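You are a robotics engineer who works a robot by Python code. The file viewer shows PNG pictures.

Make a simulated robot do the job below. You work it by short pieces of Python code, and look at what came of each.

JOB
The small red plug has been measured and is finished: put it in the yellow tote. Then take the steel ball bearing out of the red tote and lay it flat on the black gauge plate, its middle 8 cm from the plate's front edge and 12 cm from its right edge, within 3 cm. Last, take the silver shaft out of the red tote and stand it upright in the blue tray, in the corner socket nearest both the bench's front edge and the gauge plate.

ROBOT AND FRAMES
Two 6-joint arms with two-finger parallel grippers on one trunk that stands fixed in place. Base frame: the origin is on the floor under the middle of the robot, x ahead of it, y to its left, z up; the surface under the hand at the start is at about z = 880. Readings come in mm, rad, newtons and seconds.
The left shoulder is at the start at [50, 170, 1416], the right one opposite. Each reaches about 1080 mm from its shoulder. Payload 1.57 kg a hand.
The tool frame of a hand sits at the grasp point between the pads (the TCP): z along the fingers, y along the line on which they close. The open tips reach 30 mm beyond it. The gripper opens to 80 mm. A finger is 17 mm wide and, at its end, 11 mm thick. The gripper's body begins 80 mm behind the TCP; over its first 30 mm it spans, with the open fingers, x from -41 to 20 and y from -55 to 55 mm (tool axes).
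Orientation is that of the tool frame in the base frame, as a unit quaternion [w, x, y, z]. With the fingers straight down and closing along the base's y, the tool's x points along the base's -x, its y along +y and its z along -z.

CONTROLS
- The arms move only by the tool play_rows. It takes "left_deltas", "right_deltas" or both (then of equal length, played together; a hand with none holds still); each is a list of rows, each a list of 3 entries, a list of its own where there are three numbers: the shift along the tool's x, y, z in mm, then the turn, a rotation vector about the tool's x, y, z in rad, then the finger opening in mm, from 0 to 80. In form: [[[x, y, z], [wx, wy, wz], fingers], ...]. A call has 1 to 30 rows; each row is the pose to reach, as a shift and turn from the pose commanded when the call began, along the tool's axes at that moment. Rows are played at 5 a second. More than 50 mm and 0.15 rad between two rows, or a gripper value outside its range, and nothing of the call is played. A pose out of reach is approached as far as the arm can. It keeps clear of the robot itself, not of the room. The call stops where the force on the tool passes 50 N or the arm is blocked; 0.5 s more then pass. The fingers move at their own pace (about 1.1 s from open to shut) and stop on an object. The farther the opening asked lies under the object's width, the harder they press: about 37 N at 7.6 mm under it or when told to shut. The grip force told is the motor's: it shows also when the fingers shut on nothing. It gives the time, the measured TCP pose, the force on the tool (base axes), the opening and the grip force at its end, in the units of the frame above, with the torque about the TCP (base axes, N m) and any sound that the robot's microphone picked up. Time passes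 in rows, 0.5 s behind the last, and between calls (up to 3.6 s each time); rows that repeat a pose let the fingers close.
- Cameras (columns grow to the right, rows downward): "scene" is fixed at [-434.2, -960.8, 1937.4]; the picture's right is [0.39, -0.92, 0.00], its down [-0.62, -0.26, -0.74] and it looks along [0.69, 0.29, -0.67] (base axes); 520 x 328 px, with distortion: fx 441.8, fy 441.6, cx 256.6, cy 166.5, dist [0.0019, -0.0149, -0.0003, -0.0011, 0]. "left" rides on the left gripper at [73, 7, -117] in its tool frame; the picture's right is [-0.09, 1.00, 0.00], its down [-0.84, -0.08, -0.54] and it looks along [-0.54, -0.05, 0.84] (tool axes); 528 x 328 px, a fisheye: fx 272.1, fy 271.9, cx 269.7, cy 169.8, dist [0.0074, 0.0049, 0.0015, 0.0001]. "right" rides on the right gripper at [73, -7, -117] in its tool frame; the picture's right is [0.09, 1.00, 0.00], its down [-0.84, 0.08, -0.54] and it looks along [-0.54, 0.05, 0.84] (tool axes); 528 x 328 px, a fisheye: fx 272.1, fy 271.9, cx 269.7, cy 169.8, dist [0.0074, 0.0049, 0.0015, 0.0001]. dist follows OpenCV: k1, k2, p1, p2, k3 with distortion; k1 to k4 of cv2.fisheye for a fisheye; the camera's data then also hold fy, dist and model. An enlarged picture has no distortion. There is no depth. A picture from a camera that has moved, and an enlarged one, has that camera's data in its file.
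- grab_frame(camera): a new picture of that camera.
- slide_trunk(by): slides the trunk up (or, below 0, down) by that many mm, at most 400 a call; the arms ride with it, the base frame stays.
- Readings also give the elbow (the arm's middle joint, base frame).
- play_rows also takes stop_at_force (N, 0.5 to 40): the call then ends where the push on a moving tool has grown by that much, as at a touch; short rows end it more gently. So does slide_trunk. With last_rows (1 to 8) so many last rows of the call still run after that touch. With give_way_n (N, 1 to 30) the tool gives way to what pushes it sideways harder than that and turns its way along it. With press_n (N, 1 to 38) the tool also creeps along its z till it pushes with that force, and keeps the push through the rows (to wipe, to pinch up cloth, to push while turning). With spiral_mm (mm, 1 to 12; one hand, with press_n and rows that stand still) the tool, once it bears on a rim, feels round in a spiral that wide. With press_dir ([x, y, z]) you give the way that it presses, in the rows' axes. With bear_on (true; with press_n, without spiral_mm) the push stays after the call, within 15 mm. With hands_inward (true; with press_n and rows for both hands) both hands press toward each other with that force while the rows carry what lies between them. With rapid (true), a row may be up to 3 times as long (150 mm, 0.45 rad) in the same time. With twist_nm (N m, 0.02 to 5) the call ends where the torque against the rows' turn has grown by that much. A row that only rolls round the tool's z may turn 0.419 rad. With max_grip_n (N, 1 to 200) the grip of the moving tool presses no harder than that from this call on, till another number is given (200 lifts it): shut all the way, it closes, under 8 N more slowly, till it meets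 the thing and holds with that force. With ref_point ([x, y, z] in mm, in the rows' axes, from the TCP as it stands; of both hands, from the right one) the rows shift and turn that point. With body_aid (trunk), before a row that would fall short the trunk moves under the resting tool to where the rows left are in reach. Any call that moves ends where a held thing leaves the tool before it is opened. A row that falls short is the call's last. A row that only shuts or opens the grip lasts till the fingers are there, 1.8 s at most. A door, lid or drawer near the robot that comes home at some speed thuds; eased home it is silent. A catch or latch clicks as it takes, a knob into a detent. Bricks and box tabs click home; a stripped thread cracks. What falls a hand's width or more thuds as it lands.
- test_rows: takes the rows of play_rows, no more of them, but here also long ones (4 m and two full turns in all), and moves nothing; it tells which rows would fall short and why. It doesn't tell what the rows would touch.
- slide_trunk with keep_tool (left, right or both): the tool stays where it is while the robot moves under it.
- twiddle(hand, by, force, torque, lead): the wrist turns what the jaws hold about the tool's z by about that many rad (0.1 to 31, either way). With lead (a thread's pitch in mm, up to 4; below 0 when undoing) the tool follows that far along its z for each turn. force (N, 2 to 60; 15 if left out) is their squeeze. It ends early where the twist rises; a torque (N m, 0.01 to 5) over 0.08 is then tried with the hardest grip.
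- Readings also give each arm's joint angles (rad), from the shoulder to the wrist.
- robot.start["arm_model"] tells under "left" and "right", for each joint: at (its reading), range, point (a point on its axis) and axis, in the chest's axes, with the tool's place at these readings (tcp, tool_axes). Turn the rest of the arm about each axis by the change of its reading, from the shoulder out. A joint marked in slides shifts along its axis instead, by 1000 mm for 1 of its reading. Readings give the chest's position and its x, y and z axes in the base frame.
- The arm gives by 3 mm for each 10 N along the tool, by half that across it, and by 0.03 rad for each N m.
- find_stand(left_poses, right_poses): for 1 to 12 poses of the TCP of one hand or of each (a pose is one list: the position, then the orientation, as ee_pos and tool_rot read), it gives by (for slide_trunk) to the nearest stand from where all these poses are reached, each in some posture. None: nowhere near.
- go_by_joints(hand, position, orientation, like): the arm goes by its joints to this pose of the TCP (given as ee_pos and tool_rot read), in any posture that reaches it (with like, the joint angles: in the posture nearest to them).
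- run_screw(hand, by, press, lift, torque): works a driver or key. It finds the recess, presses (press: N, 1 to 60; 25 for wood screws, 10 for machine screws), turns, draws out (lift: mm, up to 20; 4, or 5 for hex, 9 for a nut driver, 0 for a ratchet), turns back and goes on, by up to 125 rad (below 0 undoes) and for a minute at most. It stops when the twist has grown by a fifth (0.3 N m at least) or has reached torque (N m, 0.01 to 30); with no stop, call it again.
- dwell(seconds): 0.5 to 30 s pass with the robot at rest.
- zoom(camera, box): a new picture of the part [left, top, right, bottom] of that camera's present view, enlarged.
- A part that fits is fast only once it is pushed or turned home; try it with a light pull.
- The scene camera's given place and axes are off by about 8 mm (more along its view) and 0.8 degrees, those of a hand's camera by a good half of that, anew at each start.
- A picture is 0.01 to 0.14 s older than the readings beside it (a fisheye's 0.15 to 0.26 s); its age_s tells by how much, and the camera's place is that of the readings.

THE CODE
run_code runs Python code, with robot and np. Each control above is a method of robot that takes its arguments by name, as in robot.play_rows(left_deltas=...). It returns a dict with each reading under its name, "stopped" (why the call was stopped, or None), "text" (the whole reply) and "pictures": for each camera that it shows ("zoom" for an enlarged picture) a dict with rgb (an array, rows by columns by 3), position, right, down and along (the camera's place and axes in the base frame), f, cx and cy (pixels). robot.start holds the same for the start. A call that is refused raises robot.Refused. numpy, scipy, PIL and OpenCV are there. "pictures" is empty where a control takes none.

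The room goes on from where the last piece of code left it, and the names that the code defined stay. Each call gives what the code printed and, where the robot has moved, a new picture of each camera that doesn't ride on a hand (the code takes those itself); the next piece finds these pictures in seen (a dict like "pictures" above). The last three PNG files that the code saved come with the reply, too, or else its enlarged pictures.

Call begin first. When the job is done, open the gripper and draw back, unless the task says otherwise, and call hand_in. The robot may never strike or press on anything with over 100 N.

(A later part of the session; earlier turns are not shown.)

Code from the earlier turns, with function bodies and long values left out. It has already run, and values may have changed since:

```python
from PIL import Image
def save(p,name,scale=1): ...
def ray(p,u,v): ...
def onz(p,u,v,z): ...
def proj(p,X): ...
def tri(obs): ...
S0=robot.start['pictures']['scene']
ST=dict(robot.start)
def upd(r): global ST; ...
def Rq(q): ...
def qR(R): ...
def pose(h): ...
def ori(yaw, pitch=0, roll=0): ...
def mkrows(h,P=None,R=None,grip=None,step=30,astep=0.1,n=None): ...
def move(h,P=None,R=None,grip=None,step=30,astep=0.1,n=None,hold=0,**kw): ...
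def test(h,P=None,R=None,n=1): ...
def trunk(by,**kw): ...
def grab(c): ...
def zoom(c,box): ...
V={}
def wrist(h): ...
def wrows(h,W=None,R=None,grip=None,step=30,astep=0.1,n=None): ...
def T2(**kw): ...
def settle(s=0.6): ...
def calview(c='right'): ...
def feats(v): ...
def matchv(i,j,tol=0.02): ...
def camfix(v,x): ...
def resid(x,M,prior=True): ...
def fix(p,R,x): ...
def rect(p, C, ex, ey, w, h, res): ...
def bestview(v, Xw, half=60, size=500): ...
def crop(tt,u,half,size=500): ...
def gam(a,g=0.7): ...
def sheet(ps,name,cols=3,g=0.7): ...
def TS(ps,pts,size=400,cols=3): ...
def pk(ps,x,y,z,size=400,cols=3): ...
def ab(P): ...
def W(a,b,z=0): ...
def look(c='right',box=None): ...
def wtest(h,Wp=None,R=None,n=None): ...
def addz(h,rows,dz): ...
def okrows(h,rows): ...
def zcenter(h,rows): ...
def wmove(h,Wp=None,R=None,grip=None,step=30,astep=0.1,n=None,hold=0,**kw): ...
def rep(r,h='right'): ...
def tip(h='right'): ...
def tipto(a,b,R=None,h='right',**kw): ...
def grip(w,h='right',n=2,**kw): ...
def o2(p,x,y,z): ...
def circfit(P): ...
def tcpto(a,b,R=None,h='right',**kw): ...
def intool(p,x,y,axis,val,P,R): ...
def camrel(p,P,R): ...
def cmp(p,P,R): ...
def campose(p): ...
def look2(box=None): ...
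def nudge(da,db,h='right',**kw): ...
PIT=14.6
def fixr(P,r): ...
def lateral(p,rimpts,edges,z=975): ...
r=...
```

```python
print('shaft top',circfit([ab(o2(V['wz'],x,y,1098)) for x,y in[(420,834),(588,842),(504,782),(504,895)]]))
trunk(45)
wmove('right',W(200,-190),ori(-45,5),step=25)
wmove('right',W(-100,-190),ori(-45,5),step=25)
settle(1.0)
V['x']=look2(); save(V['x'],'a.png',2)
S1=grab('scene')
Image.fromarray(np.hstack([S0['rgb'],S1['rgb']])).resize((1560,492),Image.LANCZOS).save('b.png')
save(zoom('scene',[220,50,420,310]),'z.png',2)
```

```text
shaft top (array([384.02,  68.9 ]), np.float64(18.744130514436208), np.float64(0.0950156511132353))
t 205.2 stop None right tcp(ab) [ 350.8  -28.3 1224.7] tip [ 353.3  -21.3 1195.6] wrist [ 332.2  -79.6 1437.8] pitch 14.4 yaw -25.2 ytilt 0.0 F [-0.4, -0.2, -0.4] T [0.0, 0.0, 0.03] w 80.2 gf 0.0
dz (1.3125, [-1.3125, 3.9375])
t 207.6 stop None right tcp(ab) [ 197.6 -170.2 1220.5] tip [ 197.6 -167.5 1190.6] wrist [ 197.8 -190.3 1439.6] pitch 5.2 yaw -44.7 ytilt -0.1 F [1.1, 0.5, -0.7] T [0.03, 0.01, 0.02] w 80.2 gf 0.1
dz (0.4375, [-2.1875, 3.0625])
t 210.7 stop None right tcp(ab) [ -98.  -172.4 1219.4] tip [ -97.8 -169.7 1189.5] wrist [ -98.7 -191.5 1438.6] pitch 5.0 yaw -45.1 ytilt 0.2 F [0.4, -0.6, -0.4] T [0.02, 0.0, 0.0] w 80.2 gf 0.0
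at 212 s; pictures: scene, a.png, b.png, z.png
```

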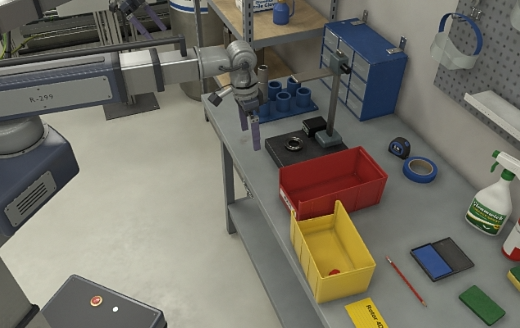

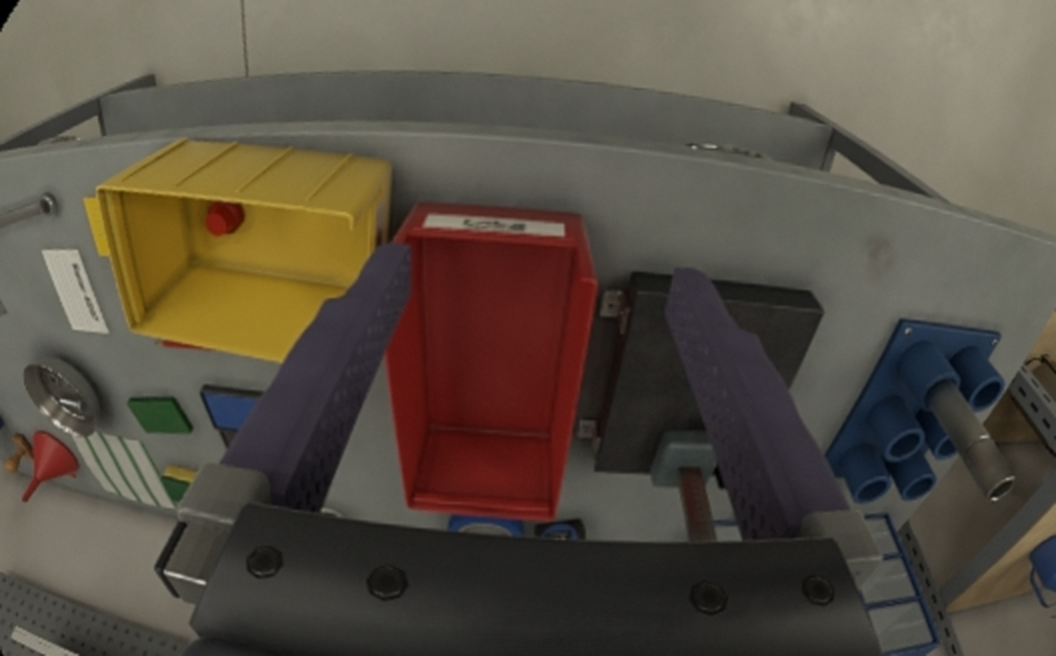

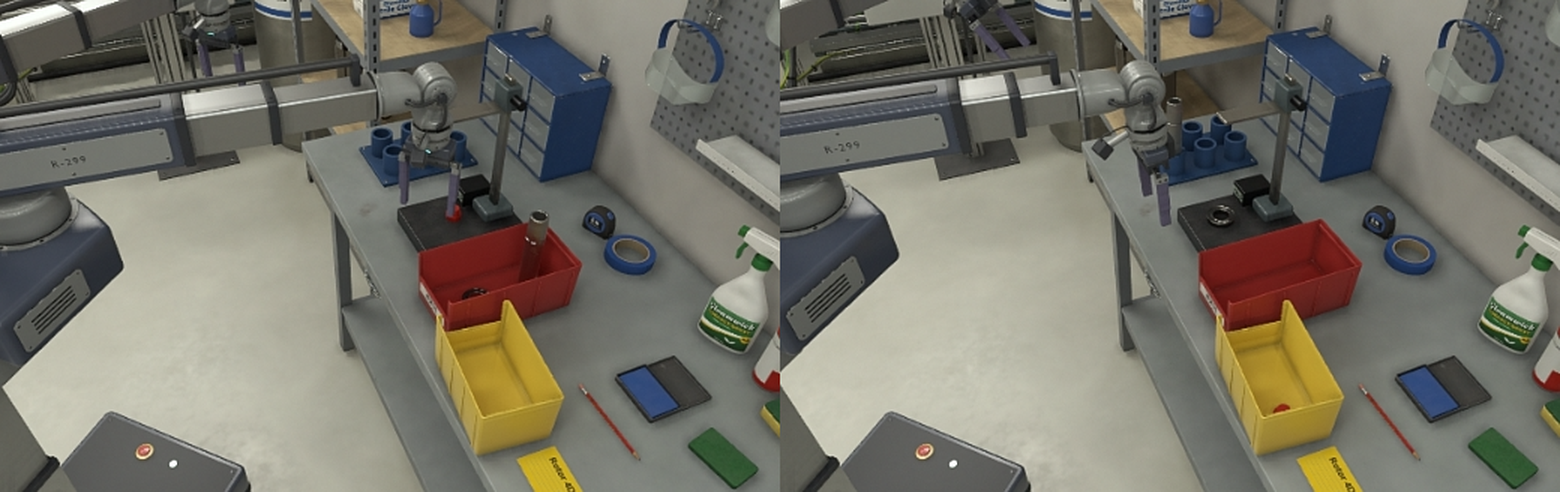

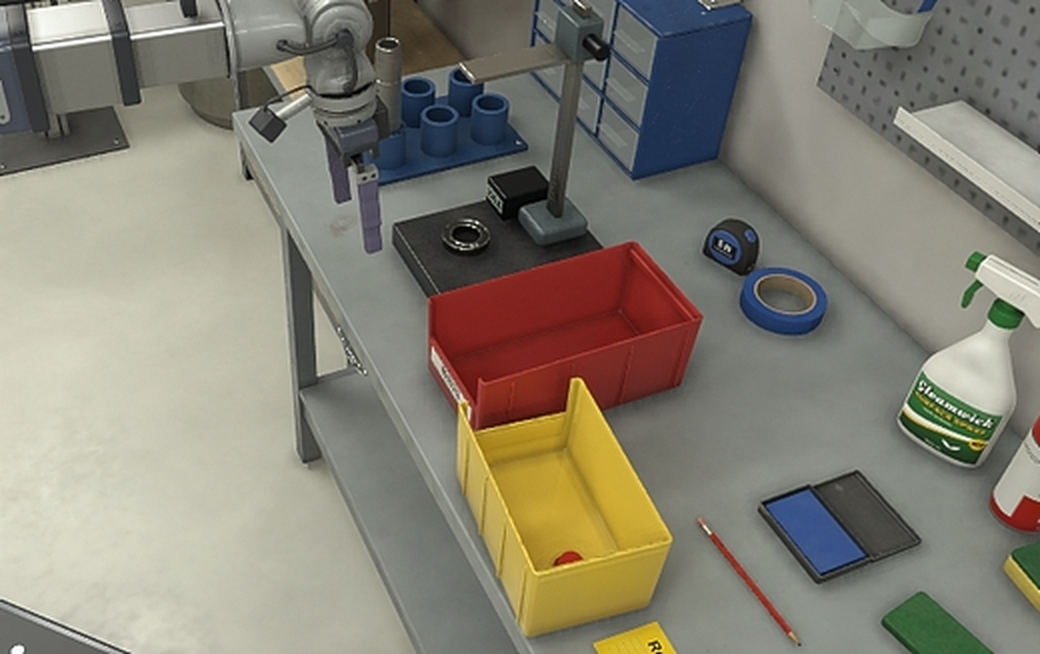

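Request:
hand_in()

```text
Handed in.
```

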